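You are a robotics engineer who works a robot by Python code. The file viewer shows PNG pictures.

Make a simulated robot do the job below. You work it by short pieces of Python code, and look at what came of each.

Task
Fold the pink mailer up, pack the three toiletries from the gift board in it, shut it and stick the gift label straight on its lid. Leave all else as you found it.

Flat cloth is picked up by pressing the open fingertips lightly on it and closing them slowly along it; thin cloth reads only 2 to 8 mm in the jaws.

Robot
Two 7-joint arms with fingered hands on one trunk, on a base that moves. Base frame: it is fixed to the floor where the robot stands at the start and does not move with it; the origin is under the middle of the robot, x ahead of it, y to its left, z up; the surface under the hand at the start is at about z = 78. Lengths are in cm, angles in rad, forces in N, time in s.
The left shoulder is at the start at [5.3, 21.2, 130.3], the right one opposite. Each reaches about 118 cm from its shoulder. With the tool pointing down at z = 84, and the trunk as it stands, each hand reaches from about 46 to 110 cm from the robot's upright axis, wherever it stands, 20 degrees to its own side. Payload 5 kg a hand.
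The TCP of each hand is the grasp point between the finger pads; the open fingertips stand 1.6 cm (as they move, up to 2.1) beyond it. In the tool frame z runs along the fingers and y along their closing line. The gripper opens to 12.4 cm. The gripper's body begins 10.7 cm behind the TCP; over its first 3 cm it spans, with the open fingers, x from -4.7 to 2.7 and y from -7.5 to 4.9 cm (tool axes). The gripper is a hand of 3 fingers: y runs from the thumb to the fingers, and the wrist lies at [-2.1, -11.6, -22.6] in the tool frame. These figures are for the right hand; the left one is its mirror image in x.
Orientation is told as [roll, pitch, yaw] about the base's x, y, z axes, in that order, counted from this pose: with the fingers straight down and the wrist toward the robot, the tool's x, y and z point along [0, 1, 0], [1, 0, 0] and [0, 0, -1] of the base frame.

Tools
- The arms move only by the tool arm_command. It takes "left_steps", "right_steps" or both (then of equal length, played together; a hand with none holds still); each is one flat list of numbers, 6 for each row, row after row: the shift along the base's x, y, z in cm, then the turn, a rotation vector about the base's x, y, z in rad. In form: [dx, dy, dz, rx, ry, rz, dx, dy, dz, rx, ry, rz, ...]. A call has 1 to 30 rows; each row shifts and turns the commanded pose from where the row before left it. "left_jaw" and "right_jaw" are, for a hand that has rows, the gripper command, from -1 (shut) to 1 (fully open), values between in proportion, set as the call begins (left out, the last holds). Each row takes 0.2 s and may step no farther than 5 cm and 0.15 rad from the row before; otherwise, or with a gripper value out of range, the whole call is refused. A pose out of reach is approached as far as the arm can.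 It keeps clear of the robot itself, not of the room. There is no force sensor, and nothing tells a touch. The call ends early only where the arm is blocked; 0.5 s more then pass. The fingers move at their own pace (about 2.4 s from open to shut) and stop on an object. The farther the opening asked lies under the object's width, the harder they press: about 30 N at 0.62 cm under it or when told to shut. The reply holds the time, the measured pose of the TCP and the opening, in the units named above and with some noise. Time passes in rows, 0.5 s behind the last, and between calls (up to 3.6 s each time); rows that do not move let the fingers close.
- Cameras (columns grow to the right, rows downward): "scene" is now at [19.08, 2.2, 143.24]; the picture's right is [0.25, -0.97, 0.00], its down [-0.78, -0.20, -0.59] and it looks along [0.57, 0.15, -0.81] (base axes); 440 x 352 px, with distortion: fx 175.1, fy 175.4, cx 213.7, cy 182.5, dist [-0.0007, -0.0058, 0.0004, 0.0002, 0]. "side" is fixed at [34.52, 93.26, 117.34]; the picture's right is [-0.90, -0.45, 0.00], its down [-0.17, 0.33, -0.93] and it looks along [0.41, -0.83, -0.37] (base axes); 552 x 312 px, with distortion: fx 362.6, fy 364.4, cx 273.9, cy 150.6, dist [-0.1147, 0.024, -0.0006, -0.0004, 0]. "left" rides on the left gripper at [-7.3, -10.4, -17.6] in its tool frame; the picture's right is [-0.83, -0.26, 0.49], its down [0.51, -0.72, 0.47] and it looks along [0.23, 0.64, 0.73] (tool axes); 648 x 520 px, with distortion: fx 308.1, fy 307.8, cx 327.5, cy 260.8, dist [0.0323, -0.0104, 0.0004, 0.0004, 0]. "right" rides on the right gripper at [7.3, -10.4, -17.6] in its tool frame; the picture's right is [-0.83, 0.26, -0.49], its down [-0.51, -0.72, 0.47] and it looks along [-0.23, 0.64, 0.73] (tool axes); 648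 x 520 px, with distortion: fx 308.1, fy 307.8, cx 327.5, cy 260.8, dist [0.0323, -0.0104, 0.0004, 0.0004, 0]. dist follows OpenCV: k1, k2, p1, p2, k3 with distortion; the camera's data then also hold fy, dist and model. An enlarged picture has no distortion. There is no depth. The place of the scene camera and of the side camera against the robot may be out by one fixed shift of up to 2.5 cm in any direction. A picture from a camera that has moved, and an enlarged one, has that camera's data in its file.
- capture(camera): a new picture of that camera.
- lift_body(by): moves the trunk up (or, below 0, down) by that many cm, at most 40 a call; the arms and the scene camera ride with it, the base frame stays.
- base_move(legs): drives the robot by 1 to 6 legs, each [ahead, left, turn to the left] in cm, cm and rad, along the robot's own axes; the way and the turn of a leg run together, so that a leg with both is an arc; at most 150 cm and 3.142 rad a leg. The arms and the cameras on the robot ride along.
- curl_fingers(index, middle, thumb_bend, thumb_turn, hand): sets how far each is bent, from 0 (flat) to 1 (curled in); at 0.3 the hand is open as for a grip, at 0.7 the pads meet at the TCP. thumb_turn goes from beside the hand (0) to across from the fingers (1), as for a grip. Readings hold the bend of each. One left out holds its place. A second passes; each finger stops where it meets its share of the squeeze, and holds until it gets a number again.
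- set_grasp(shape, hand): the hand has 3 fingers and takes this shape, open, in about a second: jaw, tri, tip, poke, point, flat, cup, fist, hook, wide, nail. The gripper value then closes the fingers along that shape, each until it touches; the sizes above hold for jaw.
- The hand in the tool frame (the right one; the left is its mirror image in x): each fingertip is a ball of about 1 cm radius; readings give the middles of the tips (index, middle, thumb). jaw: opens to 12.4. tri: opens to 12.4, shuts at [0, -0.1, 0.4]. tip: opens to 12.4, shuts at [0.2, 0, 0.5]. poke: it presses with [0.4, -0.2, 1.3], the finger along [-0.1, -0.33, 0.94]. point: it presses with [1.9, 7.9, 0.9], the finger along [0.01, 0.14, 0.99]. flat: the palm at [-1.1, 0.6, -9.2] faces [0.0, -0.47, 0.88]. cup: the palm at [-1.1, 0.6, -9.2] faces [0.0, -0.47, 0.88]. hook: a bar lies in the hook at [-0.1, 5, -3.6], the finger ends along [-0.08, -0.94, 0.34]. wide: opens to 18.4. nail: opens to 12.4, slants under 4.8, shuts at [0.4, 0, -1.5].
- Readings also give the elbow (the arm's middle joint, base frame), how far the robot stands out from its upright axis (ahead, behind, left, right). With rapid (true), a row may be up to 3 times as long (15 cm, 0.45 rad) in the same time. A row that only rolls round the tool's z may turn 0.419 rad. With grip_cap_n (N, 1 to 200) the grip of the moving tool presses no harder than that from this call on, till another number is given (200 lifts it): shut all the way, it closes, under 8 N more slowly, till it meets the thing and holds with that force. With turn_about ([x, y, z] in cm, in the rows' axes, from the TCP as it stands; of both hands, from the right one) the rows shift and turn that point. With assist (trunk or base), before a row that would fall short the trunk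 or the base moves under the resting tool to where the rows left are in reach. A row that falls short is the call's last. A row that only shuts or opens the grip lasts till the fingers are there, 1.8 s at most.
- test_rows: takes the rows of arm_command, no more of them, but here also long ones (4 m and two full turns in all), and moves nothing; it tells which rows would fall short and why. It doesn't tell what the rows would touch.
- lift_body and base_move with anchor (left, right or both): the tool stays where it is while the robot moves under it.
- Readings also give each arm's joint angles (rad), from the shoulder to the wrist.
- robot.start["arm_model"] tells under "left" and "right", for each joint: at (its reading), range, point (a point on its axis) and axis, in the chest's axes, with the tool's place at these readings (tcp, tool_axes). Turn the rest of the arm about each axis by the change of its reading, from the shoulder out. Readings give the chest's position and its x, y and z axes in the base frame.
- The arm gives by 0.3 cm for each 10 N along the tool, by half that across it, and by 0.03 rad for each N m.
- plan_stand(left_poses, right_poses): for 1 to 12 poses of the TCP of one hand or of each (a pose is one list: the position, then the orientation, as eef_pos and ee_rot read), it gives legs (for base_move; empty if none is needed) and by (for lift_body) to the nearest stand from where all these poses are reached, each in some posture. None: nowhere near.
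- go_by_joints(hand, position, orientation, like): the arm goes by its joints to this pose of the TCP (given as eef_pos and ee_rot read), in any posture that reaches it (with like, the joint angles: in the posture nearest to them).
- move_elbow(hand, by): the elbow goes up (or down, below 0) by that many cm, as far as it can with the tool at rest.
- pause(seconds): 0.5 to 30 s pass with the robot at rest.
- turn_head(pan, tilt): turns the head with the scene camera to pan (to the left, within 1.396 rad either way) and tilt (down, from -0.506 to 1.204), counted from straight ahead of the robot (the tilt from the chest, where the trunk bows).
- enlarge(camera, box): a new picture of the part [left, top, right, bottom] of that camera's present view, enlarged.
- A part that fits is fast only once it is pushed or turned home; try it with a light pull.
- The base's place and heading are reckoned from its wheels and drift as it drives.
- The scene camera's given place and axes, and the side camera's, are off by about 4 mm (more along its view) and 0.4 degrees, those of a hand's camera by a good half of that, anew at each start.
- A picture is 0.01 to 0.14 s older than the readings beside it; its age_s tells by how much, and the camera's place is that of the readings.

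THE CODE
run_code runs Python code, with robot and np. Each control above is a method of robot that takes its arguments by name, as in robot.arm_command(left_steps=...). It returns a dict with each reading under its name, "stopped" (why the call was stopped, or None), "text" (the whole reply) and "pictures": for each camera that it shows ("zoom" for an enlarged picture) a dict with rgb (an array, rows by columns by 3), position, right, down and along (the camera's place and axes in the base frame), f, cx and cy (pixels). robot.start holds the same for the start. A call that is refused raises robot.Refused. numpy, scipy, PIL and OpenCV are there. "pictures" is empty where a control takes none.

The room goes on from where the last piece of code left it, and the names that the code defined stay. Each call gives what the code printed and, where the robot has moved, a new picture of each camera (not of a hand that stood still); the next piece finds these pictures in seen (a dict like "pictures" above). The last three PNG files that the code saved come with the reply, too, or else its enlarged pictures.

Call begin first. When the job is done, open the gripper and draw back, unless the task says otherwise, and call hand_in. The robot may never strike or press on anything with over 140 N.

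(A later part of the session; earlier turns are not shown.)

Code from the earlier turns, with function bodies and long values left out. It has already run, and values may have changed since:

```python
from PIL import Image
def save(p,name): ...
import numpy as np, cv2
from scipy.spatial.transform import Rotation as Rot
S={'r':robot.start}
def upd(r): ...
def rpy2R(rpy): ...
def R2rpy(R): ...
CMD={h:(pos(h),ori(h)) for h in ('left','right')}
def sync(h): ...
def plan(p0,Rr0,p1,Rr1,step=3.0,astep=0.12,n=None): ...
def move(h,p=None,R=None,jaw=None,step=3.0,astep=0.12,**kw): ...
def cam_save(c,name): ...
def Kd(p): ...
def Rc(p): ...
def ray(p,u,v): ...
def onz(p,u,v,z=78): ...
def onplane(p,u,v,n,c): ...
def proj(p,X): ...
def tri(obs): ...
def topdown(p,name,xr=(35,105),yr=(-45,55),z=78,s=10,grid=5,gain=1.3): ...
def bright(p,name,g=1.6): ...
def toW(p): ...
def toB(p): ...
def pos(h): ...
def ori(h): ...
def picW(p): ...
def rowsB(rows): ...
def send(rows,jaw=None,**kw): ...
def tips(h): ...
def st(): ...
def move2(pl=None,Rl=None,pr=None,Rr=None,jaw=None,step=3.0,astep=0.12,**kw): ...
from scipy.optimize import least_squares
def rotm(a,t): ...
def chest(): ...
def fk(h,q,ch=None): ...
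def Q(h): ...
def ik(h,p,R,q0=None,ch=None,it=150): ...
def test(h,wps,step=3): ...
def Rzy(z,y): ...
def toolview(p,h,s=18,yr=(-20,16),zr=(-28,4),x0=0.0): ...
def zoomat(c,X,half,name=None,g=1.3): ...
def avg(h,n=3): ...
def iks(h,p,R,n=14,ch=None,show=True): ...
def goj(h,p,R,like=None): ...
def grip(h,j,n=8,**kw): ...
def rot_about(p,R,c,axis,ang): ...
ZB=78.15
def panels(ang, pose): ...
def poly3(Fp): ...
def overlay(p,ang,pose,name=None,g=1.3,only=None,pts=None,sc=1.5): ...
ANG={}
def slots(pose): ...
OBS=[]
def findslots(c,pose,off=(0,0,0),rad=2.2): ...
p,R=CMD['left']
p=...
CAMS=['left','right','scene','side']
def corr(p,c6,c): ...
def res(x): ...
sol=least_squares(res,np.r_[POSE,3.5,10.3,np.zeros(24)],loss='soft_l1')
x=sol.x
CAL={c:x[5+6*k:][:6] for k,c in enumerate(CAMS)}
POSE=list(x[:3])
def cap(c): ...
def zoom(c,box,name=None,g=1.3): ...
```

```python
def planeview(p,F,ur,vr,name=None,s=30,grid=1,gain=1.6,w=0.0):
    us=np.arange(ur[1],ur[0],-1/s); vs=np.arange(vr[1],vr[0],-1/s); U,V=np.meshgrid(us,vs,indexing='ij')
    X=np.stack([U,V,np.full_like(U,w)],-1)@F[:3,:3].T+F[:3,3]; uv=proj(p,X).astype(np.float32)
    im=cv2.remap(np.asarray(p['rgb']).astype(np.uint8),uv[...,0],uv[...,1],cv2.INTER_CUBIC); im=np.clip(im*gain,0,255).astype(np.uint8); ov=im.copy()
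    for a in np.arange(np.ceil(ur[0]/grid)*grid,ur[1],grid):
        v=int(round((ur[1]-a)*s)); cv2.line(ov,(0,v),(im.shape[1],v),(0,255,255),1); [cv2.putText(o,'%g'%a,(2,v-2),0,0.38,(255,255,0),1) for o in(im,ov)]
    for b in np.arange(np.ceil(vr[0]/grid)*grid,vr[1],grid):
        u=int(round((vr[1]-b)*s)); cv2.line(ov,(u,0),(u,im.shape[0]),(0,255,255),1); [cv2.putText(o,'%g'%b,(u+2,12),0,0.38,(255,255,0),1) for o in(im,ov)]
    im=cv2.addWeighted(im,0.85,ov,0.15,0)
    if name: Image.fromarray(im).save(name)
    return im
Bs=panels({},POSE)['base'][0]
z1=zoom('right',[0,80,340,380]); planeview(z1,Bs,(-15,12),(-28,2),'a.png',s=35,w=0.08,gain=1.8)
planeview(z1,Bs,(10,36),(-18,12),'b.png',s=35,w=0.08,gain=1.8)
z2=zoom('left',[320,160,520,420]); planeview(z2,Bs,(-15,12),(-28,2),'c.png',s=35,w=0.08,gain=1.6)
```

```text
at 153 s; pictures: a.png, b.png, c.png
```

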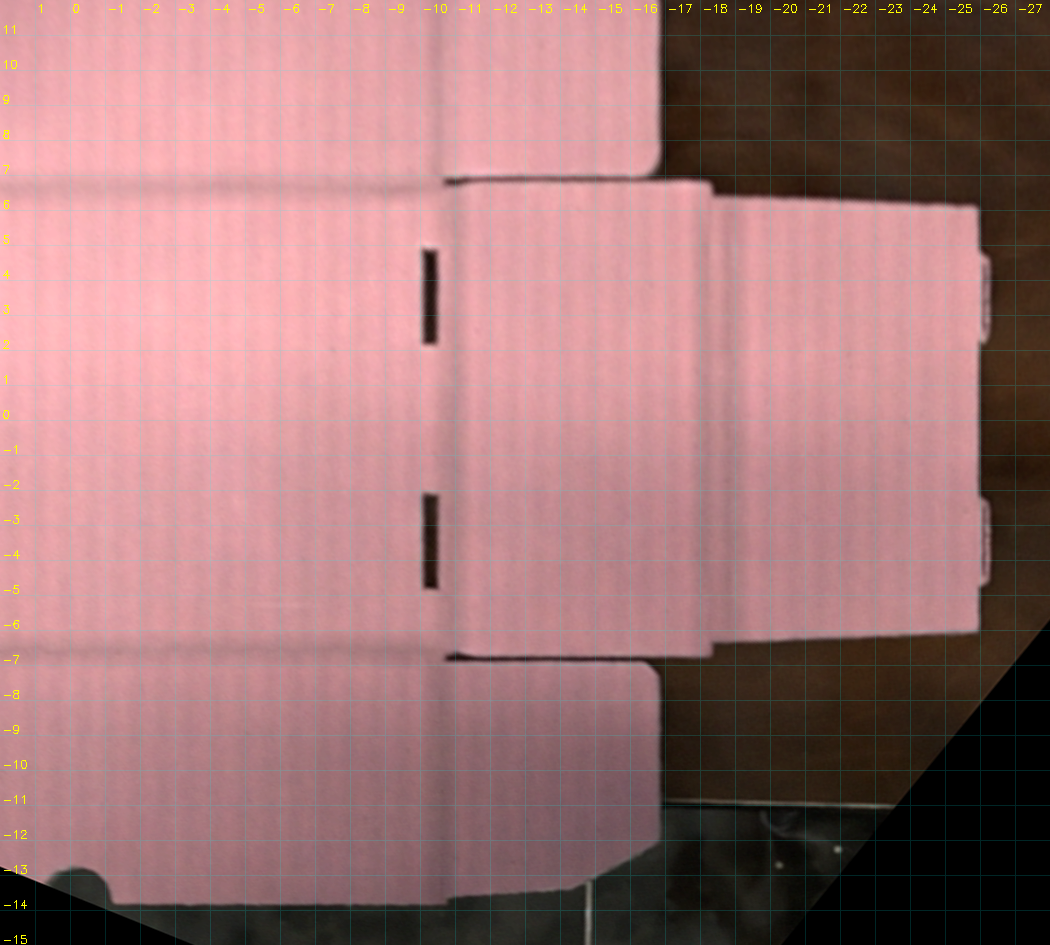

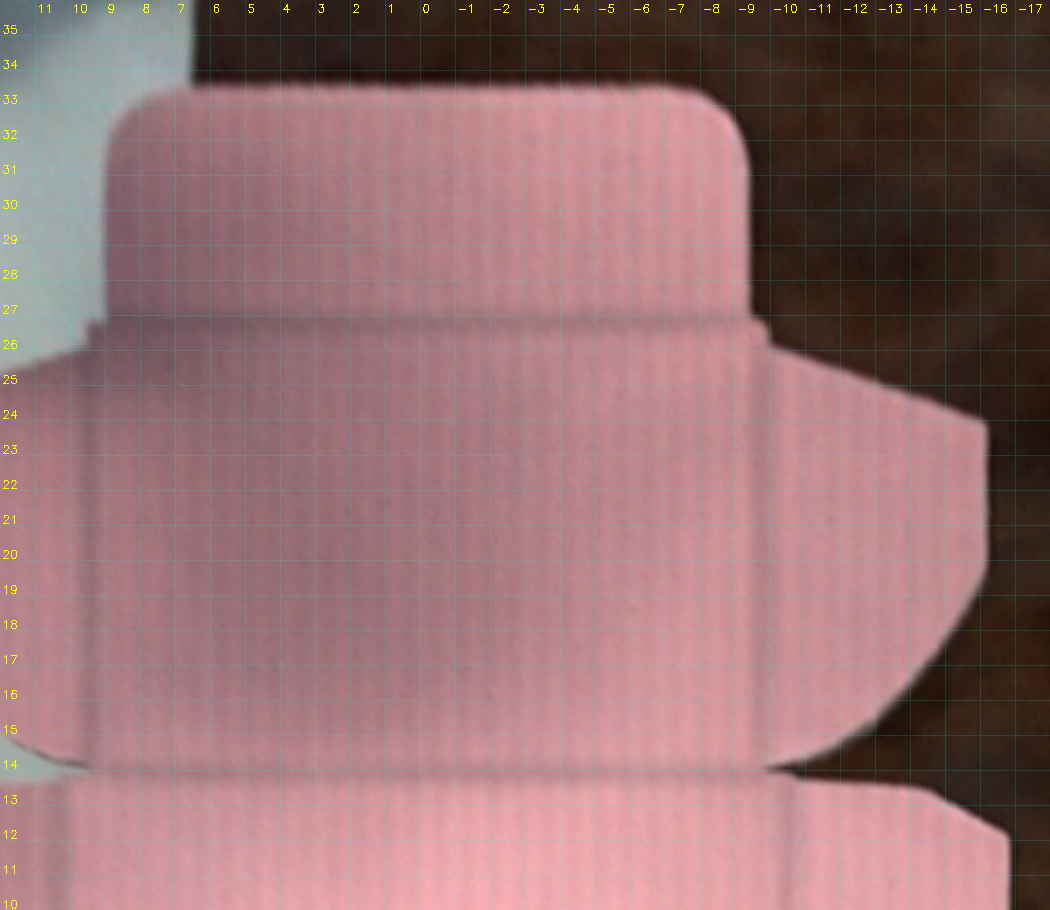

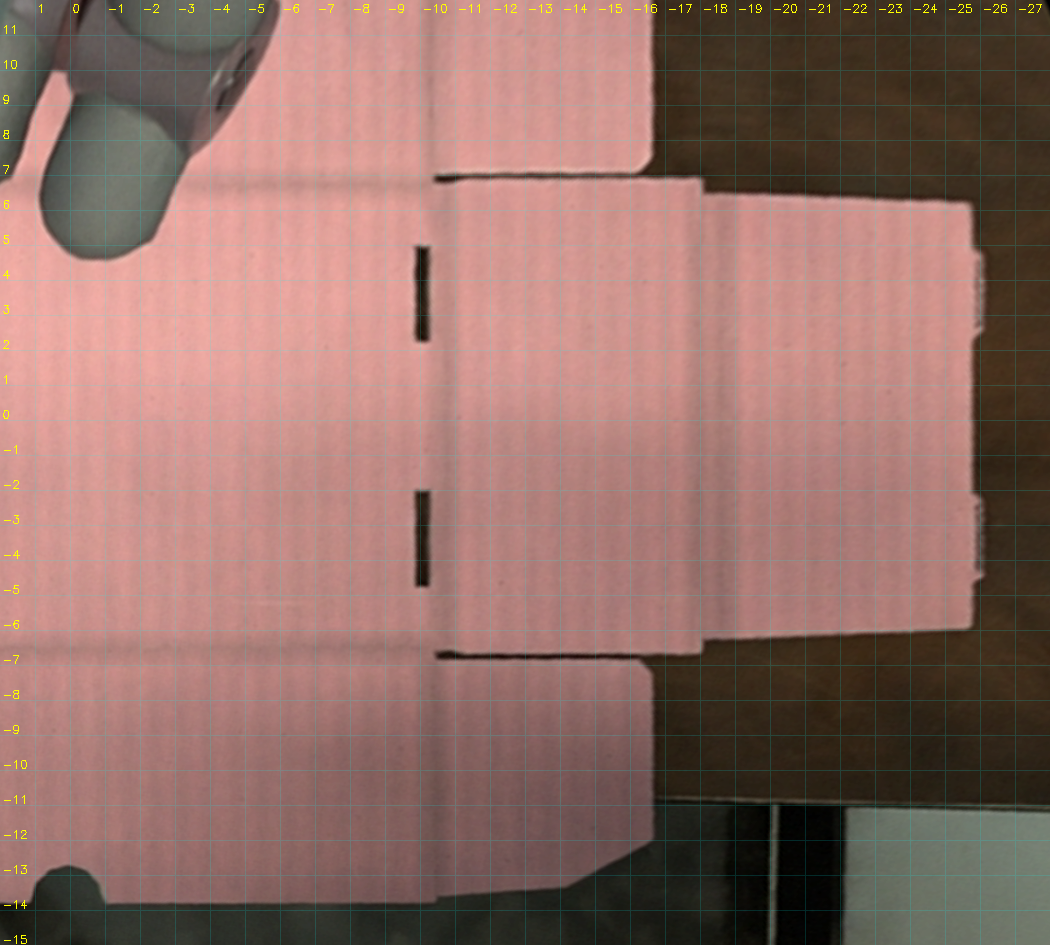

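```python
A=6.62; B=10.8; EB=10.35; HB=7.28; LL=12.9; LW=9.55
def T4(R,t): M=np.eye(4);M[:3,:3]=R;M[:3,3]=t;return M
def panels(ang,pose):
    cx,cy,yaw=pose[:3]; out={}
    def child(P,o,d,a):
        d=np.array([d[0],d[1],0.]); t=np.array([-d[1],d[0],0]); F=np.array([d,t,[0,0,1]]).T
        return P@T4(F@rotm([0,-1,0],np.radians(a)),[o[0],o[1],0])
    g=lambda k:ang.get(k,0)
    Bs=T4(rotm([0,0,1],yaw),[cx,cy,ZB])
    if len(pose)>3: Bs=T4(rotm([0,0,1],yaw)@Rot.from_rotvec([pose[4],pose[5],0]).as_matrix(),[cx,cy,pose[3]])
    out['base']=(Bs,[(-A,-B),(A,-B),(A,B),(-A,B)])
    Fw=child(Bs,(-A,0),(-1,0),g('F')); out['F']=(Fw,[(0,-EB),(7.2,-EB),(7.2,EB),(0,EB)])
    Bw=child(Bs,(A,0),(1,0),g('B')); out['B']=(Bw,[(0,-EB),(HB,-EB),(HB,EB),(0,EB)])
    Ld=child(Bw,(HB,0),(1,0),g('L')); out['L']=(Ld,[(0,-LW),(LL,-LW),(LL,LW),(0,LW)])
    out['T']=(child(Ld,(LL,0),(1,0),g('T')),[(0,-9.2),(4.8,-9.2),(6.15,-8.6),(6.75,-7.2),(6.75,7.2),(6.15,8.6),(4.8,9.2),(0,9.2)])
    for n,s in(('l',1),('r',-1)):
        ear=lambda sg:[(0,sg*0.3),(6.4,sg*0.3),(6.4,sg*5.45),(4.0,sg*6.8),(0,sg*7.05)]
        out['B'+n]=(child(Bw,(0,s*EB),(0,s),g('B'+n)),ear(-s))
        out['F'+n]=(child(Fw,(0,-s*EB),(0,-s),g('F'+n)),ear(s))
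        out['D'+n]=(child(Ld,(0,s*LW),(0,s),g('D'+n)),[(0,-s*0.2),(1.6,-s*0.5),(3.3,-s*1.5),(5.1,-s*3.5),(6.45,-s*5.7),(6.45,-s*10.0),(0,-s*12.3)])
        Sw=child(Bs,(0,s*B),(0,s),g('S'+n)); out['S'+n]=(Sw,[(0,-6.8),(7.2,-6.8),(7.2,6.8),(0,6.8)])
        Sp=child(Sw,(7.2,0),(1,0),g('P'+n)); out['P'+n]=(Sp,[(0,-6.4),(0.7,-6.4),(0.7,6.4),(0,6.4)])
        out['I'+n]=(child(Sp,(0.7,0),(1,0),g('I'+n)),[(0,-6.4),(7.15,-6.05),(7.15,6.05),(0,6.4)])
    return out
def finger(K,T,l1,l2,bulge,r,nm):
    K=np.array(K,float);T=np.array(T,float); d=T-K; L=np.linalg.norm(d); u=d/L
    n=np.array(bulge,float); n=n-u*(n@u); n/=np.linalg.norm(n)
    if L>=l1+l2-1e-3: P=K+u*l1*L/(l1+l2)
    else: a=(l1*l1-l2*l2+L*L)/(2*L); P=K+u*a+n*np.sqrt(max(l1*l1-a*a,0))
    o=[]
    for t in np.linspace(0,1,5): o.append((nm+'_prox',K+(P-K)*t,r[0]+(r[1]-r[0])*t))
    for t in np.linspace(0.2,0.8,4): o.append((nm+'_dist',P+(T-P)*t,r[1]+(r[2]-r[1])*t))
    o.append((nm+'_tip',T,r[2])); return o
def handsph(h,tp):
    m=np.array([1 if h=='right' else -1,1,1]); tp=np.array(tp,float)*m
    o=[('wrist',(-2.1,-11.6,-22.6),5.3),('flange',(-2.1,-7.5,-19),3.4),('palm',(-0.8,-5,-15.5),3.0),('palm',(0.4,-1,-12.8),2.4),('palm',(-1.4,-1,-13),2.4),('palm',(0.8,2,-10.8),2),('palm',(-1.7,2,-11),2),('cam',(7.3,-10.6,-18.2),2.4),('cam',(4,-9.5,-18.5),1.5)]
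    o+=finger((1.1,3.7,-9.7),tp[0],6.2,4.5,(0,1,0.25),(1.3,1.2,1.0),'idx')
    o+=finger((-1.55,3.7,-10.5),tp[1],5.8,6.6 if np.linalg.norm(tp[1]-[-1.55,3.7,-10.5])>9 else 4.6,(0,1,0.25),(1.3,1.25,1.0),'mid')
    o+=finger((0.6,-4,-11.7),tp[2],6.0,6.2,(0,-1,0.3),(2.1,1.9,1.0),'thb')
    return [n for n,_,_ in o],np.array([np.array(c,float)*m for _,c,_ in o]),np.array([r for _,_,r in o])
def dpoly(P2,pl):
    pl=np.array(pl,float); a=pl; b=np.roll(pl,-1,0); ab=b-a
    t=np.clip(((P2[:,None]-a)*ab).sum(-1)/(ab*ab).sum(-1),0,1); d=np.linalg.norm(P2[:,None]-(a+t[...,None]*ab),axis=-1).min(1)
    cr=ab[:,0]*(P2[:,None,1]-a[:,1])-ab[:,1]*(P2[:,None,0]-a[:,0]); ins=(cr>=0).all(1)|(cr<=0).all(1)
    return np.where(ins,0,d)
BOXES={'table':([52.6,-68,76],[111,22.4,78.05]),'wipes':([87,-25,78],[111,-12,81])}
def clear(h,p,R,tp,ang,pose,thr=0.8):
    nm,c,r=handsph(h,tp); X=c@R.T+p; out={}
    for k,(F,pl) in panels(ang,pose).items():
        L=(X-F[:3,3])@F[:3,:3]; d=np.hypot(dpoly(L[:,:2],pl),L[:,2])-r-0.1
        for i in np.where(d<thr)[0]: out[(nm[i],k)]=min(out.get((nm[i],k),9),d[i])
    for k,(lo,hi) in BOXES.items():
        d=np.linalg.norm(np.maximum(np.maximum(np.array(lo)-X,X-np.array(hi)),0),axis=1)-r
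        for i in np.where(d<thr)[0]: out[(nm[i],k)]=min(out.get((nm[i],k),9),d[i])
    return ' '.join('%s/%s %.1f;'%(a,b,v) for (a,b),v in sorted(out.items(),key=lambda kv:kv[1]))
def handhand(pl,Rl,tl,pr,Rr,tr):
    n1,c1,r1=handsph('left',tl);n2,c2,r2=handsph('right',tr); D=np.linalg.norm((c1@Rl.T+pl)[:,None]-(c2@Rr.T+pr)[None],axis=-1)-r1[:,None]-r2[None]
    i,j=np.unravel_index(D.argmin(),D.shape); return n1[i],n2[j],round(D.min(),1)
LFT={'right':np.array([[1.63,11.81,-2.99],[-1.39,-0.85,-6.9],[1.5,0.0,-4.9]]),'left':np.array([[-1.66,11.74,-3.03],[1.4,-0.8,-6.9],[-1.5,4.4,-4.2]])}
JAW={'right':np.array([[0.74,7.14,0.43],[-1.54,7.17,0.42],[0,-7.19,0.16]])}; JAW['left']=JAW['right']*[-1,1,1]
DF=np.array([0,0.77,0.638]); NF=np.array([0,0.638,-0.77])
def LFR(d,dors):
    d=np.array(d,float);d/=np.linalg.norm(d); n=np.array(dors,float); n=n-d*(n@d); n/=np.linalg.norm(n)
    return np.array([d,n,np.cross(d,n)]).T@np.array([DF,NF,np.cross(DF,NF)])
def PP(k,ang,pose,s,t,w):
    F=panels(ang,pose)[k][0]; return F[:3,:3]@np.array([s,t,w],float)+F[:3,3]
def PD(k,ang,pose,v): return panels(ang,pose)[k][0][:3,:3]@np.array(v,float)
def backpose(a,pose):
    an={'B':a}; t=np.interp(a,[0,20,45],[9.4,9.4,8.3])
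    tip=PP('B',an,pose,5.6,t,-1.15)
    d=PD('B',an,pose,[0.0,-1,0.14])+np.array([np.interp(a,[0,60,120],[0.3,0.1,0.0]),0,0])
    roll=np.interp(a,[0,120],[0,75]); dors=PD('B',{'B':roll},pose,[0,0,1])
    R=LFR(d,dors); return tip-R@LFT['left'][0],R
Rh=rotm([0,1,0],-0.6)@rpy2R([0,0,np.pi/2+0.025]); th=JAW['right']@Rh.T; print(th)
ph=PP('base',{},POSE,-1.5,-1.2,0); ph[2]=79.28-th[:,2].min()
print(ph,ik('right',ph,Rh))
for dz in (0,-10):
    ch=chest(); ch=(ch[0]+[0,0,dz],ch[1]); q=Q('left')
    for a in (-8,0,20,45,70,90,105,120,130):
        p,R=backpose(a,POSE); q,e=ik('left',p,R,q,ch)
        print(a,p,q,round(e,2),clear('left',p,R,LFT['left'],{'B':max(a,0)},POSE),'|',clear('right',ph,Rh,JAW['right'],{'B':max(a,0)},POSE))
```

```text
[[-0.52  7.12 -0.87]
 [ 1.36  7.21  0.42]
 [ 0.24 -7.19 -0.03]]
[61.78 13.28 80.15] (array([ 0.98,  0.43, -1.12,  1.9 ,  0.52, -0.94, -0.56]), 0.0035543755889204383)
-8 [74.64 30.25 65.57] [ 1.04  0.36  0.04  0.3   1.73 -1.59 -2.11] 0.03 idx_prox/Bl 0.1; idx_dist/Bl 0.2; idx_dist/B 0.7; | idx_tip/base 0.0; idx_tip/table 0.2; idx_dist/base 0.7;
0 [74.97 30.24 66.33] [ 1.08  0.36  0.03  0.25  1.72 -1.61 -2.12] 0.02 idx_prox/Bl -0.7; idx_dist/Bl -0.5; idx_dist/B -0.1; idx_tip/B 0.1; idx_tip/Bl 0.4; | idx_tip/base 0.0; idx_tip/table 0.2; idx_dist/base 0.7;
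20 [77.66 30.78 68.91] [ 1.18  0.36  0.    0.16  1.68 -1.65 -2.35] 0.45 idx_prox/Bl -0.9; idx_dist/Bl -0.7; idx_dist/B -0.1; idx_tip/B 0.1; idx_tip/Bl 0.4; | idx_tip/base 0.0; idx_tip/table 0.2; idx_dist/base 0.7;
45 [79.97 29.9  72.76] [ 1.2   0.36 -0.02  0.23  1.67 -1.7  -2.54] 0.02 idx_prox/Bl -1.0; idx_dist/Bl -0.8; idx_dist/B -0.4; idx_tip/B 0.0; idx_dist/L 0.7; | idx_tip/base 0.0; idx_tip/table 0.2; idx_dist/base 0.7;
70 [80.75 29.74 76.75] [ 1.08  0.37  0.01  0.55  1.69 -1.72 -2.63] 0.0 idx_prox/Bl -0.7; idx_dist/Bl -0.6; idx_dist/B -0.3; idx_tip/B 0.0; idx_dist/L 0.6; idx_dist/Dl 0.6; | idx_tip/base 0.0; idx_tip/table 0.2; idx_dist/base 0.7;
90 [80.27 29.57 79.66] [ 0.99  0.38  0.03  0.76  1.71 -1.72 -2.72] 0.0 idx_prox/Bl -0.5; idx_dist/Bl -0.4; idx_dist/B -0.2; idx_tip/B 0.0; idx_dist/L 0.6; idx_dist/Dl 0.6; idx_prox/Dl 0.7; | idx_tip/base 0.0; idx_tip/table 0.2; idx_dist/base 0.7;
105 [79.46 29.38 81.52] [ 0.92  0.39  0.06  0.89  1.72 -1.71 -2.81] 0.0 idx_prox/Bl -0.3; idx_dist/Bl -0.2; idx_dist/B -0.1; idx_tip/B 0.1; idx_dist/L 0.6; idx_dist/Dl 0.6; idx_prox/Dl 0.8; | idx_tip/base 0.0; idx_tip/table 0.2; idx_dist/base 0.7;
120 [78.35 29.17 83.04] [ 0.87  0.39  0.08  1.    1.73 -1.71 -2.92] 0.0 idx_prox/Bl -0.1; idx_dist/Bl -0.0; idx_dist/B 0.0; idx_tip/B 0.1; idx_dist/L 0.6; idx_dist/Dl 0.7; | idx_tip/base 0.0; idx_tip/table 0.2; idx_dist/base 0.7;
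130 [77.35 29.3  82.78] [ 0.83  0.39  0.09  1.06  1.73 -1.69 -2.9 ] 0.0 idx_tip/B 0.0; idx_dist/B 0.1; idx_dist/Bl 0.1; idx_prox/Bl 0.1; idx_dist/L 0.7; idx_dist/Dl 0.7; | flange/T -2.5; wrist/T -0.6; palm/T -0.5; palm/L -0.2; idx_tip/base 0.0; idx_tip/table 0.2; idx_dist/base 0.7;
-8 [74.64 30.25 65.57] [ 0.83  0.38  0.1   0.89  1.77 -1.54 -1.72] 0.0 idx_prox/Bl 0.1; idx_dist/Bl 0.2; idx_dist/B 0.7; | idx_tip/base 0.0; idx_tip/table 0.2; idx_dist/base 0.7;
0 [74.97 30.24 66.33] [ 0.85  0.38  0.09  0.88  1.77 -1.56 -1.71] 0.0 idx_prox/Bl -0.7; idx_dist/Bl -0.5; idx_dist/B -0.1; idx_tip/B 0.1; idx_tip/Bl 0.4; | idx_tip/base 0.0; idx_tip/table 0.2; idx_dist/base 0.7;
20 [77.66 30.78 68.91] [ 0.93  0.39  0.07  0.81  1.75 -1.62 -1.92] 0.0 idx_prox/Bl -0.9; idx_dist/Bl -0.7; idx_dist/B -0.1; idx_tip/B 0.1; idx_tip/Bl 0.4; | idx_tip/base 0.0; idx_tip/table 0.2; idx_dist/base 0.7;
45 [79.97 29.9  72.76] [ 0.99  0.39  0.05  0.82  1.74 -1.67 -2.14] 0.0 idx_prox/Bl -1.0; idx_dist/Bl -0.8; idx_dist/B -0.4; idx_tip/B 0.0; idx_dist/L 0.7; | idx_tip/base 0.0; idx_tip/table 0.2; idx_dist/base 0.7;
70 [80.75 29.74 76.75] [ 0.99  0.4   0.05  0.91  1.74 -1.71 -2.34] 0.0 idx_prox/Bl -0.7; idx_dist/Bl -0.6; idx_dist/B -0.3; idx_tip/B 0.0; idx_dist/L 0.6; idx_dist/Dl 0.6; | idx_tip/base 0.0; idx_tip/table 0.2; idx_dist/base 0.7;
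90 [80.27 29.57 79.66] [ 0.95  0.41  0.07  1.03  1.75 -1.72 -2.48] 0.0 idx_prox/Bl -0.5; idx_dist/Bl -0.4; idx_dist/B -0.2; idx_tip/B 0.0; idx_dist/L 0.6; idx_dist/Dl 0.6; idx_prox/Dl 0.7; | idx_tip/base 0.0; idx_tip/table 0.2; idx_dist/base 0.7;
105 [79.46 29.38 81.52] [ 0.91  0.41  0.09  1.12  1.76 -1.72 -2.59] 0.0 idx_prox/Bl -0.3; idx_dist/Bl -0.2; idx_dist/B -0.1; idx_tip/B 0.1; idx_dist/L 0.6; idx_dist/Dl 0.6; idx_prox/Dl 0.8; | idx_tip/base 0.0; idx_tip/table 0.2; idx_dist/base 0.7;
120 [78.35 29.17 83.04] [ 0.87  0.41  0.12  1.21  1.76 -1.71 -2.7 ] 0.0 idx_prox/Bl -0.1; idx_dist/Bl -0.0; idx_dist/B 0.0; idx_tip/B 0.1; idx_dist/L 0.6; idx_dist/Dl 0.7; | idx_tip/base 0.0; idx_tip/table 0.2; idx_dist/base 0.7;
130 [77.35 29.3  82.78] [ 0.84  0.41  0.13  1.26  1.76 -1.7  -2.69] 0.0 idx_tip/B 0.0; idx_dist/B 0.1; idx_dist/Bl 0.1; idx_prox/Bl 0.1; idx_dist/L 0.7; idx_dist/Dl 0.7; | flange/T -2.5; wrist/T -0.6; palm/T -0.5; palm/L -0.2; idx_tip/base 0.0; idx_tip/table 0.2; idx_dist/base 0.7;
at 153 s; pictures: none, as the robot has not moved
```

```python
move('left',[64,40,100],rpy2R([0,-0.2,-0.6]))
move('right',[60,-10,102],rpy2R([0,-0.2,0.6]))
upd(robot.lift_body(by=-10)); sync('left');sync('right')
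def curl(h,i=None,m=None,tb=None,tt=None,n=3):
    a={k:v for k,v in dict(index=i,middle=m,thumb_bend=tb,thumb_turn=tt).items() if v is not None}
    upd(robot.curl_fingers(hand=h,**a))
    if n>1: upd(robot.pause(seconds=n-1))
    return np.array(S['r'][h+'_fingertips'])
print(curl('left',0,1,1,1,n=4))
def level(R,tp,i,j):
    a=R@tp[i]-R@tp[j]; ax=np.cross(a,[0,0,1]); ang=-np.arcsin(a[2]/np.linalg.norm(a)); return rotm(ax,ang)@R
Rh=level(rotm([0,1,0],-0.6)@rpy2R([0,0,np.pi/2+0.025]),JAW['right'],0,2); th=JAW['right']@Rh.T; print(th)
ph=PP('base',{},POSE,-1.8,-1.2,0); ph[2]=79.28-th[:,2].min()
move('right',ph+[0,0,8],Rh); move('right',ph+[0,0,1.0],Rh)
for dz in(0.3,0,-0.3):
    move('right',ph+[0,0,dz],Rh); print(pos('right')-CMD['right'][0],tips('right')[:,2])
st()
```

```text
[[-1.63 11.35 -2.3 ]
 [ 1.42 -2.26 -5.27]
 [-1.72  4.24 -4.23]]
[[-0.52  7.16 -0.45]
 [ 1.36  7.17  0.84]
 [ 0.24 -7.17 -0.45]]
[0.01 0.2  0.16] [79.69 80.93 79.81]
[0.06 0.11 0.03] [79.27 80.5  79.38]
[-0.08  0.18  0.03] [78.95 80.18 79.11]
left [64.18 40.17 89.71] [ 0.  -0.2 -0.6] w 6.49 fingers bend [0.0, 1.0, 1.0, 0.9] elb [12.14 61.51 94.13] q [ 0.57  1.    0.13  2.04  1.31 -1.14 -0.26] 
   tips [[72.54, 32.35, 95.51], [63.09, 42.6, 96.32], [65.88, 36.73, 94.91]]
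right [61.39 13.45 79.46] [-0.6  -0.04  1.59] w 12.13 jaw bend [0.3, 0.3, 0.32, 0.98] elb [ 36.8  -39.06  85.42] q [ 1.19  0.45 -1.06  2.09  0.56 -1.09 -0.47] 
   tips [[60.91, 20.6, 78.95], [62.85, 20.62, 80.18], [61.64, 6.22, 79.11]]
t 167.7 base [-5.45, 32.61, -0.112] chest [  5.83  -0.02 120.63]
at 168 s; pictures: scene, right, left, side
```

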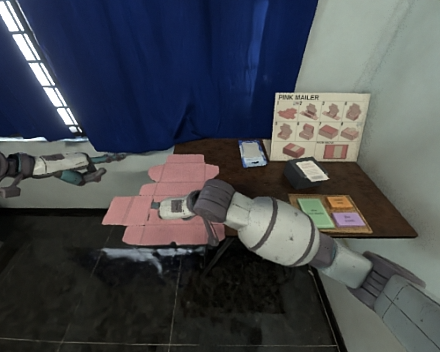

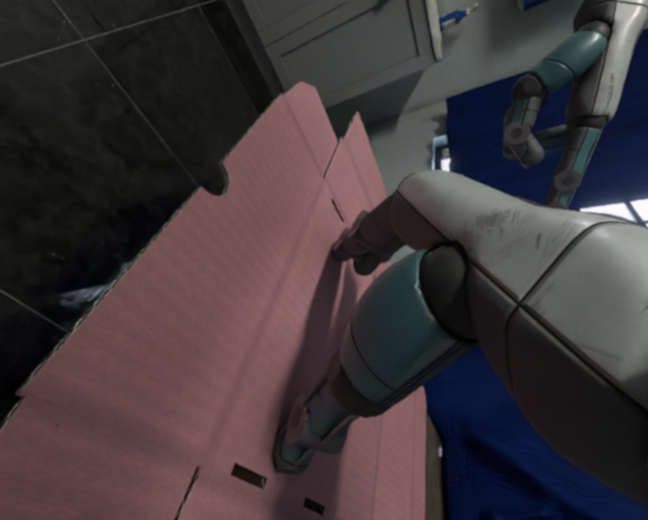

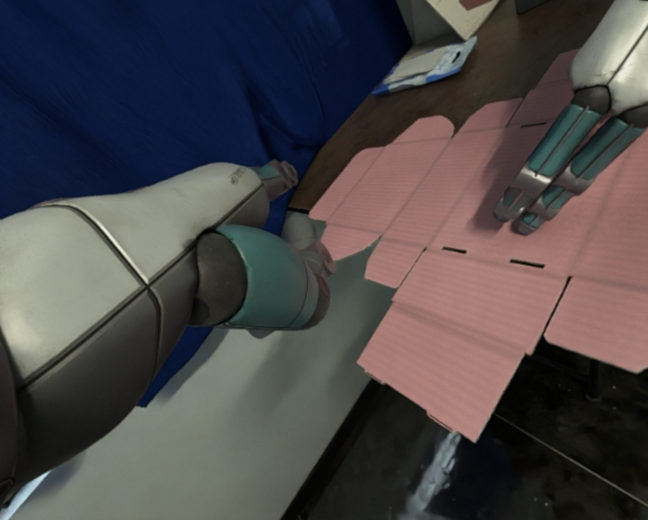

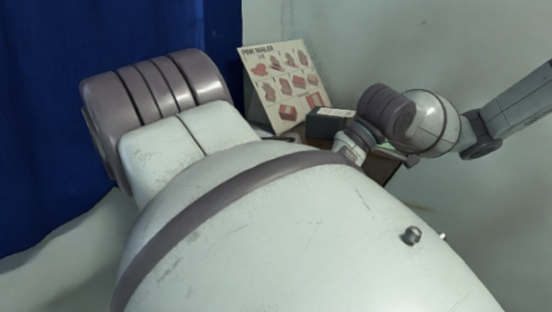

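```python
for dz in(-0.5,-0.7):
    move('right',ph+[0,0,dz],Rh); print(pos('right')-CMD['right'][0],Rot.from_matrix(ori('right')@Rh.T).as_rotvec().round(3).tolist(),tips('right')[:,2],S['r']['right_fingertips'])
zoomat('left',tips('right')[0],60,'a.png'); zoomat('right',tips('right')[2],80,'b.png',1.6)
```

```text
[-0.08  0.15  0.22] [-0.008, -0.003, -0.005] [78.94 80.18 79.08] [[0.74, 7.14, 0.43], [-1.56, 7.17, 0.5], [-0.09, -7.32, 0.18]]
err right [-0.06  0.14  0.44]
[-0.06  0.14  0.44] [-0.009, -0.003, -0.006] [79.01 80.2  79.17] [[0.81, 7.11, 0.31], [-1.56, 7.17, 0.5], [-0.13, -7.3, 0.14]]
at 170 s; pictures: scene, right, side, a.png, b.png
```

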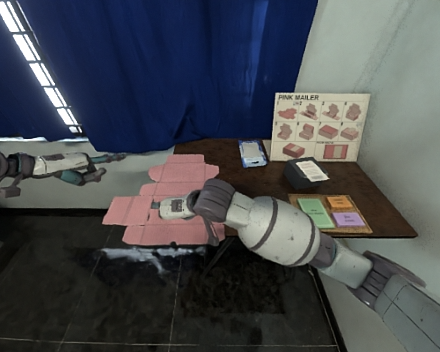

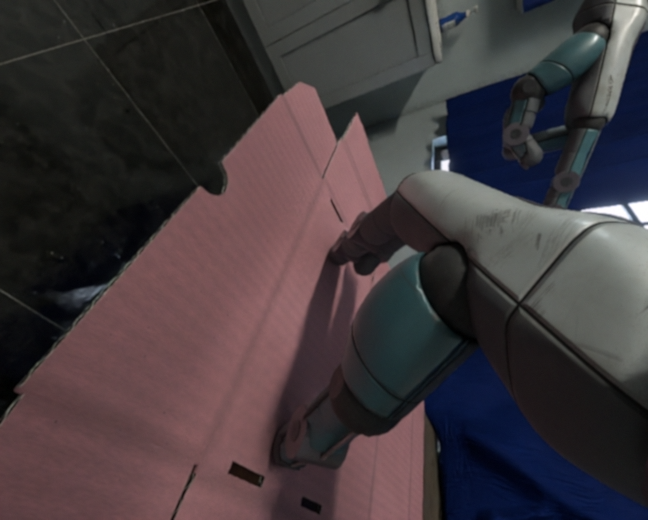

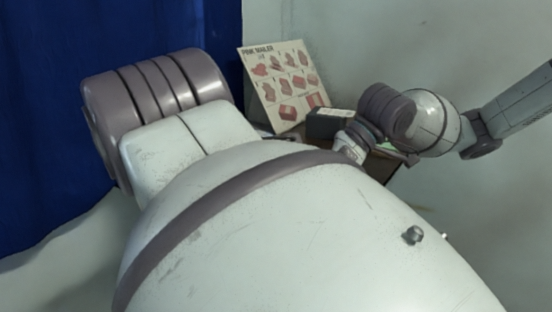

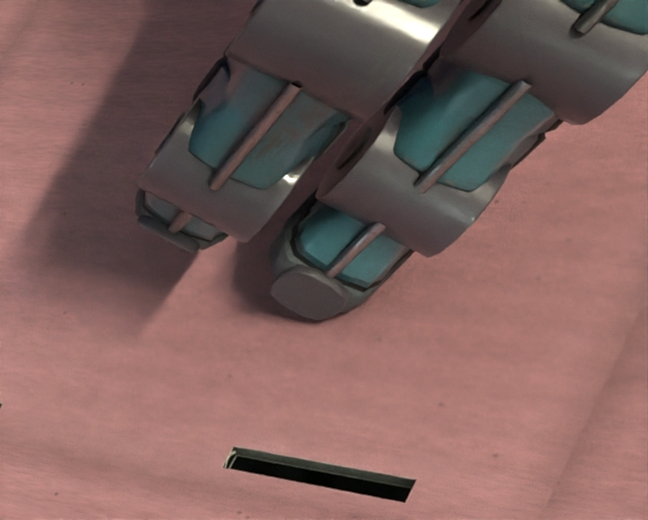

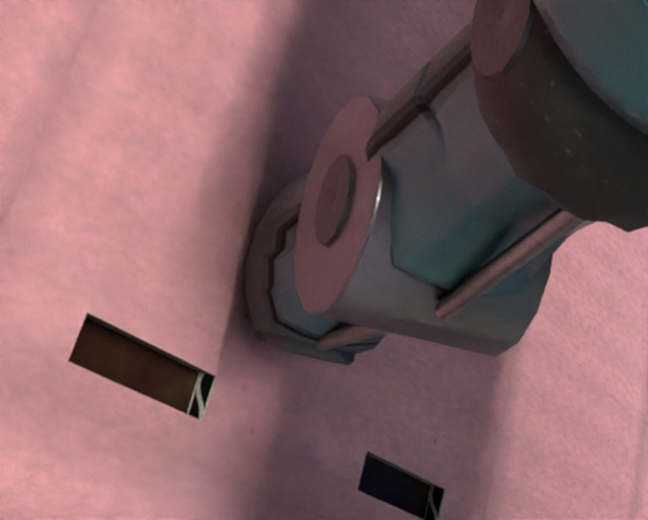

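```python
def ft(h): return np.array(S['r'][h+'_fingertips'])
def backpose(a,pose,s=5.6):
    an={'B':a}; t=np.interp(a,[0,20,45],[9.5,9.5,8.3])
    tip=PP('B',an,pose,s,t,-1.1)
    d=PD('B',an,pose,[0.0,-1,0.22])+np.array([np.interp(a,[0,60,120],[0.2,0.0,0.0]),0,0])
    roll=np.interp(a,[0,120],[0,70]); dors=PD('B',{'B':roll},pose,[0,0,1])
    R=LFR(d,dors); return tip-R@TIPL,R
TIPL=ft('left')[0]
p0,Rr=backpose(-10,POSE)
wps=[(p0+[-3,16,14],Rr),(p0+[-3,14,0],Rr),(p0,Rr)]+[backpose(a,POSE) for a in(0,20,45,70,90,105,120)]
test('left',wps)
for a in (-10,0,20,45,70,90,105,120): print(a,clear('left',*backpose(a,POSE),ft('left'),{'B':max(a,0)},POSE))
```

```text
14 every row is in reach
left fingertips at the last pose, as now bent (base frame): [[64.6, 47.8, 83.5], [74.0, 57.8, 85.7], [70.2, 53.4, 82.6]]
-10 
0 idx_tip/B -0.0; idx_dist/Bl 0.1; idx_dist/B 0.1; idx_tip/Bl 0.3; idx_prox/Bl 0.4;
20 idx_tip/B -0.0; idx_dist/Bl 0.0; idx_dist/B 0.0; idx_prox/Bl 0.2; idx_tip/Bl 0.3;
45 idx_tip/B 0.0; idx_dist/B 0.1; idx_dist/Bl 0.2; idx_prox/Bl 0.4;
70 idx_tip/B 0.0; idx_dist/B 0.1; idx_dist/Bl 0.3; idx_prox/Bl 0.6;
90 idx_tip/B 0.0; idx_dist/B 0.1; idx_dist/Bl 0.3; idx_prox/Bl 0.7;
105 idx_tip/B 0.0; idx_dist/B 0.1; idx_dist/Bl 0.3; idx_prox/Bl 0.7;
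120 idx_tip/B -0.0; idx_dist/B 0.2; idx_dist/Bl 0.4; idx_prox/Bl 0.8;
at 173 s; pictures: scene, side
```

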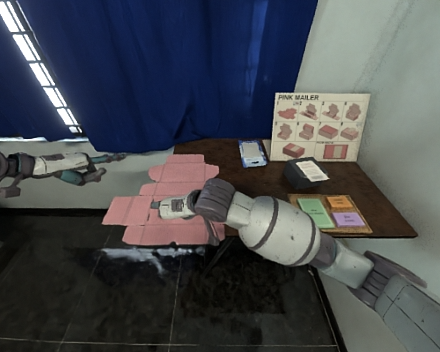

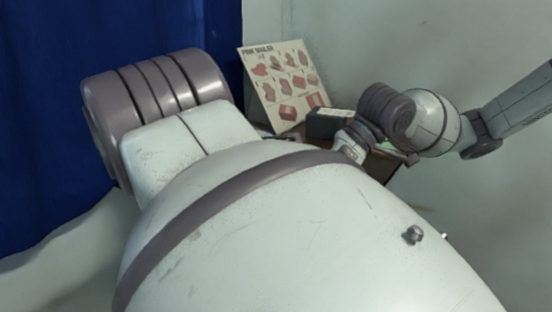

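```python
def chk(h,wps,ang,pose,thr=0.8,tp=None,start=None):
    p0,Rr0=start or CMD[h]; last=None
    for j,(p,R) in enumerate(wps):
        p=np.array(p,float); rv=Rot.from_matrix(R@Rr0.T).as_rotvec(); n=max(2,int(np.linalg.norm(p-p0)/1.0),int(np.linalg.norm(rv)/0.08)); worst={}
        for t in np.linspace(0,1,n+1)[1:]:
            s=clear(h,p0+(p-p0)*t,Rot.from_rotvec(rv*t).as_matrix()@Rr0,ft(h) if tp is None else tp,ang,pose,thr)
            for it in s.split(';'):
                if it.strip(): k,v=it.split(); worst[k]=min(worst.get(k,9),float(v))
        if worst: print(' seg',j,sorted(worst.items(),key=lambda kv:kv[1])[:8])
        p0,Rr0=p,R
def path(h,wps,step=3.0,astep=0.12,jaw=None,**kw):
    p0,Rr0=CMD[h]; rows=[]
    for p,R in wps: rows+=plan(p0,Rr0,p,R,step,astep); p0,Rr0=np.array(p,float),R
    r=send({h:rows},None if jaw is None else {h:jaw},**kw); CMD[h]=(p0,Rr0)
    if r.get('stopped'): sync(h)
    e=pos(h)-p0
    if np.linalg.norm(e)>0.4: print('err',h,e)
    return r
wps=[(p0+[-2,19,14],Rr),(p0+[-1,19,0],Rr),(p0+[0,3,0],Rr)]
chk('left',wps+[(p0,Rr)],{},POSE)
path('left',wps); TIPL=ft('left')[0]; print(TIPL)
move('left',*backpose(-10,POSE),step=1)
path('left',[backpose(a,POSE) for a in(-5,0,5,10,15,20)],step=0.6)
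st()
overlay(zoom('scene',[80,110,280,270]),{'B':20},POSE,'a.png',sc=2,pts=tips('left'))
```

```text
err left [-1.6  15.95  5.88]
[-1.74 12.24 -3.42]
err left [-1.32 16.04  5.85]
err left [-2.82 15.93  4.59]
left [75.8  45.72 72.5 ] [ 0.17 -0.89 -1.53] w 6.51 fingers bend [0.0, 1.0, 1.0, 0.9] elb [41.7  46.91 97.68] q [ 1.44  0.57 -0.15  0.16  1.88 -1.94 -2.12] 
   tips [[73.75, 40.36, 83.97], [75.77, 51.8, 76.23], [73.2, 46.07, 78.4]]
right [61.42 13.43 79.82] [-0.6  -0.05  1.59] w 11.04 jaw bend [0.35, 0.3, 0.38, 0.98] elb [ 36.5  -38.88  85.72] q [ 1.19  0.45 -1.06  2.09  0.57 -1.08 -0.48] 
   tips [[61.0, 19.66, 79.16], [62.82, 20.61, 80.62], [61.65, 6.54, 79.38]]
t 181.4 base [-5.45, 32.61, -0.112] chest [  5.8   0.1 120.7]
at 182 s; pictures: scene, left, side, a.png
```

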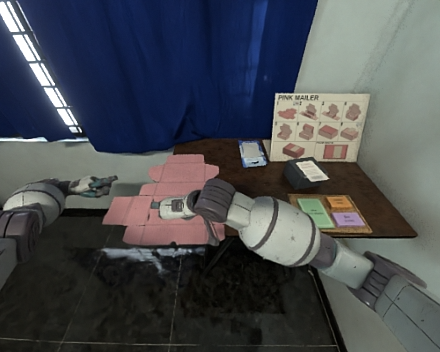

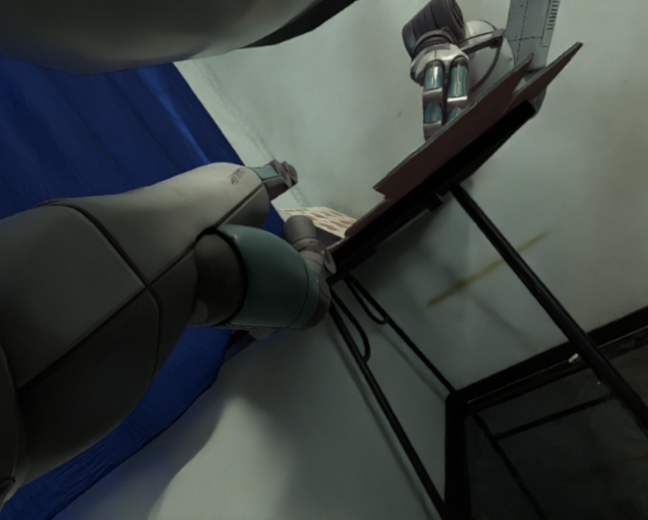

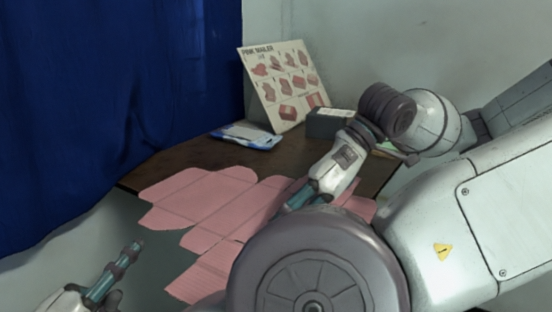

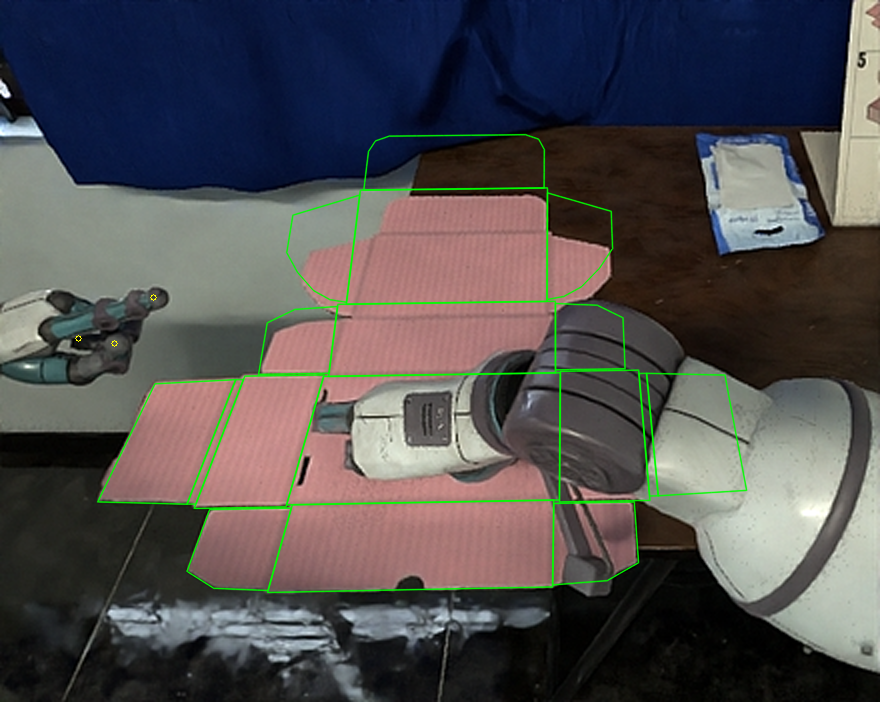

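```python
class Short(Exception): pass
def okrows(rows):
    for h,rw in rows.items():
        pass
def after(h,p,R,r,tol=1.2):
    CMD[h]=(np.array(p,float),R); e=pos(h)-p; ea=np.linalg.norm(Rot.from_matrix(ori(h)@R.T).as_rotvec())
    last=r['text'].strip().split('\n')[-1]
    if r.get('stopped') or 'short' in last or np.linalg.norm(e)>tol or ea>0.15:
        print('PROBLEM',h,e,round(ea,3),last); 
        if r.get('stopped') or 'short' in last or np.linalg.norm(e)>2.5: sync(h)
        raise Short()
    if np.linalg.norm(e)>0.4: print('err',h,e)
def pretest(rows):
    n=max(len(v) for v in rows.values())
    if n>30: return
    a={h+'_steps':rowsB(list(v)+[[0]*6]*(n-len(v))) for h,v in rows.items()}
    t=robot.test_rows(**a)['text']
    if not t.startswith('every row is in reach'): print('TEST:',t); raise Short()
def path(h,wps,step=3.0,astep=0.12,jaw=None,tol=1.2,pre=True,**kw):
    p0,Rr0=CMD[h]; rows=[]; coarse=[]
    for p,R in wps:
        p=p0 if p is None else np.array(p,float); R=Rr0 if R is None else R
        rows+=plan(p0,Rr0,p,R,step,astep); coarse+=plan(p0,Rr0,p,R,6,0.3); p0,Rr0=p,R
    if pre: pretest({h:rows if len(rows)<=30 else coarse})
    for i in range(0,len(rows),30):
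        r=send({h:rows[i:i+30]},None if (jaw is None or i) else {h:jaw},**kw)
        if r.get('stopped') or 'short' in r['text'].strip().split('\n')[-1]: break
    after(h,p0,Rr0,r,tol); return r
def move(h,p=None,R=None,**kw): return path(h,[(p,R)],**kw)
def move2(pl=None,Rl=None,pr=None,Rr=None,jaw=None,step=3.0,astep=0.12,tol=1.2,**kw):
    T={'left':(CMD['left'][0] if pl is None else np.array(pl,float),CMD['left'][1] if Rl is None else Rl),'right':(CMD['right'][0] if pr is None else np.array(pr,float),CMD['right'][1] if Rr is None else Rr)}
    n=max(len(plan(*CMD[h],*T[h],step,astep)) for h in T); rows={h:plan(*CMD[h],*T[h],n=n) for h in T}; pretest(rows)
    r=send(rows,jaw,**kw)
    for h in T: CMD[h]=T[h]
    for h in T: after(h,*T[h],r,tol)
    return r
print(S['r']['text'])
sync('left')
move('right',ph+[0,0,-0.4],Rh); st()
```

```text
t: 181.4
left_eef_pos: [74.98, 69.56, 72.5]
left_ee_rot: [0.167, -0.894, -1.638]
left_gripper_width: 6.51
left_shape: fingers
left_bend: [0.0, 1.0, 1.0, 0.9]
left_fingertips: [[-1.74, 12.24, -3.42], [1.42, -0.9, -6.93], [-1.87, 4.31, -4.43]]
left_joint angles: [1.438, 0.572, -0.154, 0.161, 1.883, -1.944, -2.119]
left_elbow: [41.23, 74.56, 97.68]
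left hand out of reach, approached as far as the arm can: row 7 (row 7: the arm is stretched; short by 0.5 cm and 0.035 rad)
right_eef_pos: [57.09, 39.08, 79.82]
right_ee_rot: [-0.601, -0.046, 1.483]
right_gripper_width: 11.04
right_shape: jaw
right_bend: [0.35, 0.3, 0.38, 0.98]
right_fingertips: [[0.76, 6.2, 0.63], [-1.56, 7.17, 0.5], [0.02, -6.91, 0.14]]
right_joint angles: [1.187, 0.45, -1.059, 2.089, 0.574, -1.084, -0.478]
right_elbow: [26.48, -10.12, 85.72]
left joints allow a turn about the tool's z of: [0.0, 0.0]
trunk travel left (down, up): [-39.2, 17.2]
robot x, y, heading: [-5.45, 32.61, -0.112]
stands out: [80.2, 27.4, 75.7, 47.9]
chest position: [0.32, 32.05, 120.7]
chest axes: [[0.8598, -0.0929, -0.5021], [0.1075, 0.9942, 0.0001], [0.4992, -0.0541, 0.8648]]
head pan, tilt: [0.002, 0.799]
err right [-0.09  0.32  0.54]
left [75.85 45.69 72.5 ] [ 0.17 -0.89 -1.53] w 6.51 fingers bend [0.0, 1.0, 1.0, 0.9] elb [41.7  46.91 97.68] q [ 1.44  0.57 -0.15  0.16  1.88 -1.94 -2.12] 
   tips [[73.8, 40.34, 83.97], [75.83, 51.77, 76.23], [73.25, 46.04, 78.4]]
right [61.39 13.59 79.87] [-0.6  -0.05  1.59] w 11.03 jaw bend [0.35, 0.3, 0.38, 0.98] elb [ 36.54 -39.01  85.71] q [ 1.19  0.45 -1.06  2.09  0.58 -1.08 -0.48] 
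   tips [[60.9, 19.89, 79.17], [62.8, 20.76, 80.69], [61.57, 6.57, 79.31]]
t 184.6 base [-5.45, 32.6, -0.112] chest [  5.83   0.09 120.7 ]
at 185 s; pictures: scene, side
```

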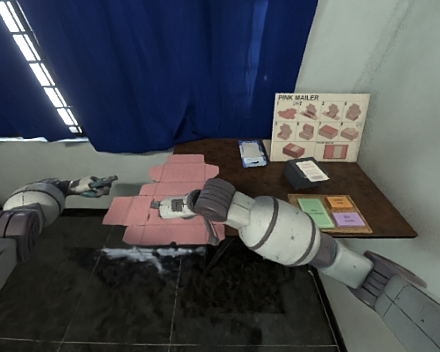

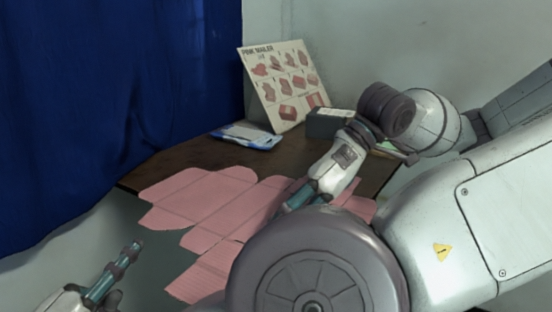

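```python
def fell(r): return bool(r.get('stopped')) or 'out of reach' in r['text'] or 'short by' in r['text']
def after(h,p,R,r,tol=1.2):
    CMD[h]=(np.array(p,float),R); e=pos(h)-p; ea=np.linalg.norm(Rot.from_matrix(ori(h)@R.T).as_rotvec())
    if fell(r) or np.linalg.norm(e)>tol or ea>0.15:
        print('PROBLEM',h,e,round(ea,3),[l for l in r['text'].split('\n') if 'reach' in l or 'stopped' in l or 'short' in l])
        if fell(r) or np.linalg.norm(e)>2.5: sync(h)
        raise Short()
    if np.linalg.norm(e)>0.4: print('err',h,e)
def path(h,wps,step=3.0,astep=0.12,jaw=None,tol=1.2,pre=True,**kw):
    p0,Rr0=CMD[h]; rows=[]; coarse=[]
    for p,R in wps:
        p=p0 if p is None else np.array(p,float); R=Rr0 if R is None else R
        rows+=plan(p0,Rr0,p,R,step,astep); coarse+=plan(p0,Rr0,p,R,6,0.3); p0,Rr0=p,R
    if pre: pretest({h:rows if len(rows)<=30 else coarse})
    for i in range(0,len(rows),30):
        r=send({h:rows[i:i+30]},None if (jaw is None or i) else {h:jaw},**kw)
        if fell(r): break
    after(h,p0,Rr0,r,tol); return r
move('right',ph+[0,0,-0.25],Rh)
TIPL=ft('left')[0]; p0,Rr=backpose(-10,POSE)
wps=[(p0+[1,10,9],Rr),(p0+[1,10,0],Rr),(p0+[0,3,0],Rr)]
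chk('left',wps+[(p0,Rr)],{},POSE)
test('left',wps+[(p0,Rr)])
```

```text
err right [-0.11  0.29  0.38]
5 left hand would fall short: row 3 (row 3: the arm is stretched; short by 0.3 cm and 0.0 rad; another posture of the arm reaches the last pose; with assist the robot looks for a place from which the rows are in reach)
left fingertips at the last pose, as now bent (base frame): [[71.8, 48.3, 76.0], [73.3, 59.6, 67.9], [70.9, 54.0, 70.5]]
at 188 s; pictures: scene, side
```

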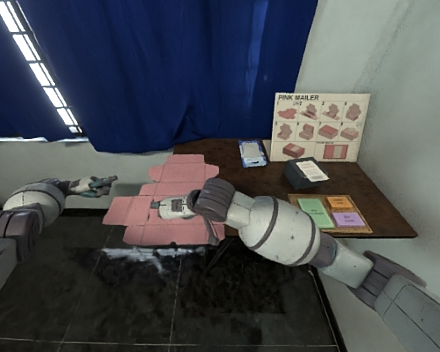

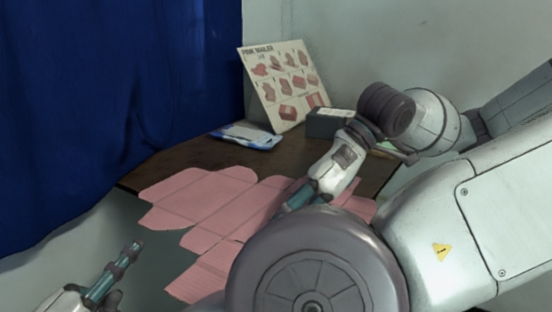

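```python
def attip(h,tip,R,k=0): return (np.array(tip,float)-R@ft(h)[k],R)
Ra=LFR([0.2,-1,0.0],[0,0,1]); t0=p0+Rr@TIPL; print(t0)
wps=[attip('left',[76.5,34.5,85],Ra),attip('left',[76.5,34.5,75.6],Ra),attip('left',[75.5,27,75.6],LFR([0.2,-1,0.1],[0,0,1])),(p0,Rr)]
chk('left',wps,{},POSE)
path('left',wps[:3]); TIPL=ft('left')[0]; print(TIPL)
move('left',*backpose(-10,POSE),step=1)
path('left',[backpose(a,POSE) for a in(-5,0,5,10,15,20)],step=0.6)
st()
overlay(zoom('scene',[80,110,280,270]),{'B':20},POSE,'a.png',sc=2,pts=tips('left'))
```

```text
[74.91 24.35 76.09]
[-1.74 12.24 -3.42]
left [78.77 29.61 67.78] [ 0.31 -0.87 -1.69] w 6.37 fingers bend [0.0, 1.0, 1.0, 0.9] elb [36.91 41.08 87.26] q [ 1.18  0.44 -0.14  0.63  1.96 -1.71 -2.03] 
   tips [[75.59, 24.1, 78.6], [78.69, 35.62, 71.61], [75.66, 29.99, 73.42]]
right [61.38 13.47 79.91] [-0.6  -0.04  1.6 ] w 11.0 jaw bend [0.35, 0.3, 0.38, 0.98] elb [ 36.87 -38.84  85.6 ] q [ 1.19  0.45 -1.06  2.09  0.58 -1.09 -0.48] 
   tips [[60.91, 19.78, 79.2], [62.77, 20.66, 80.68], [61.59, 6.63, 79.42]]
t 196.8 base [-5.45, 32.6, -0.112] chest [  5.9    0.24 120.74]
at 197 s; pictures: scene, left, side, a.png
```

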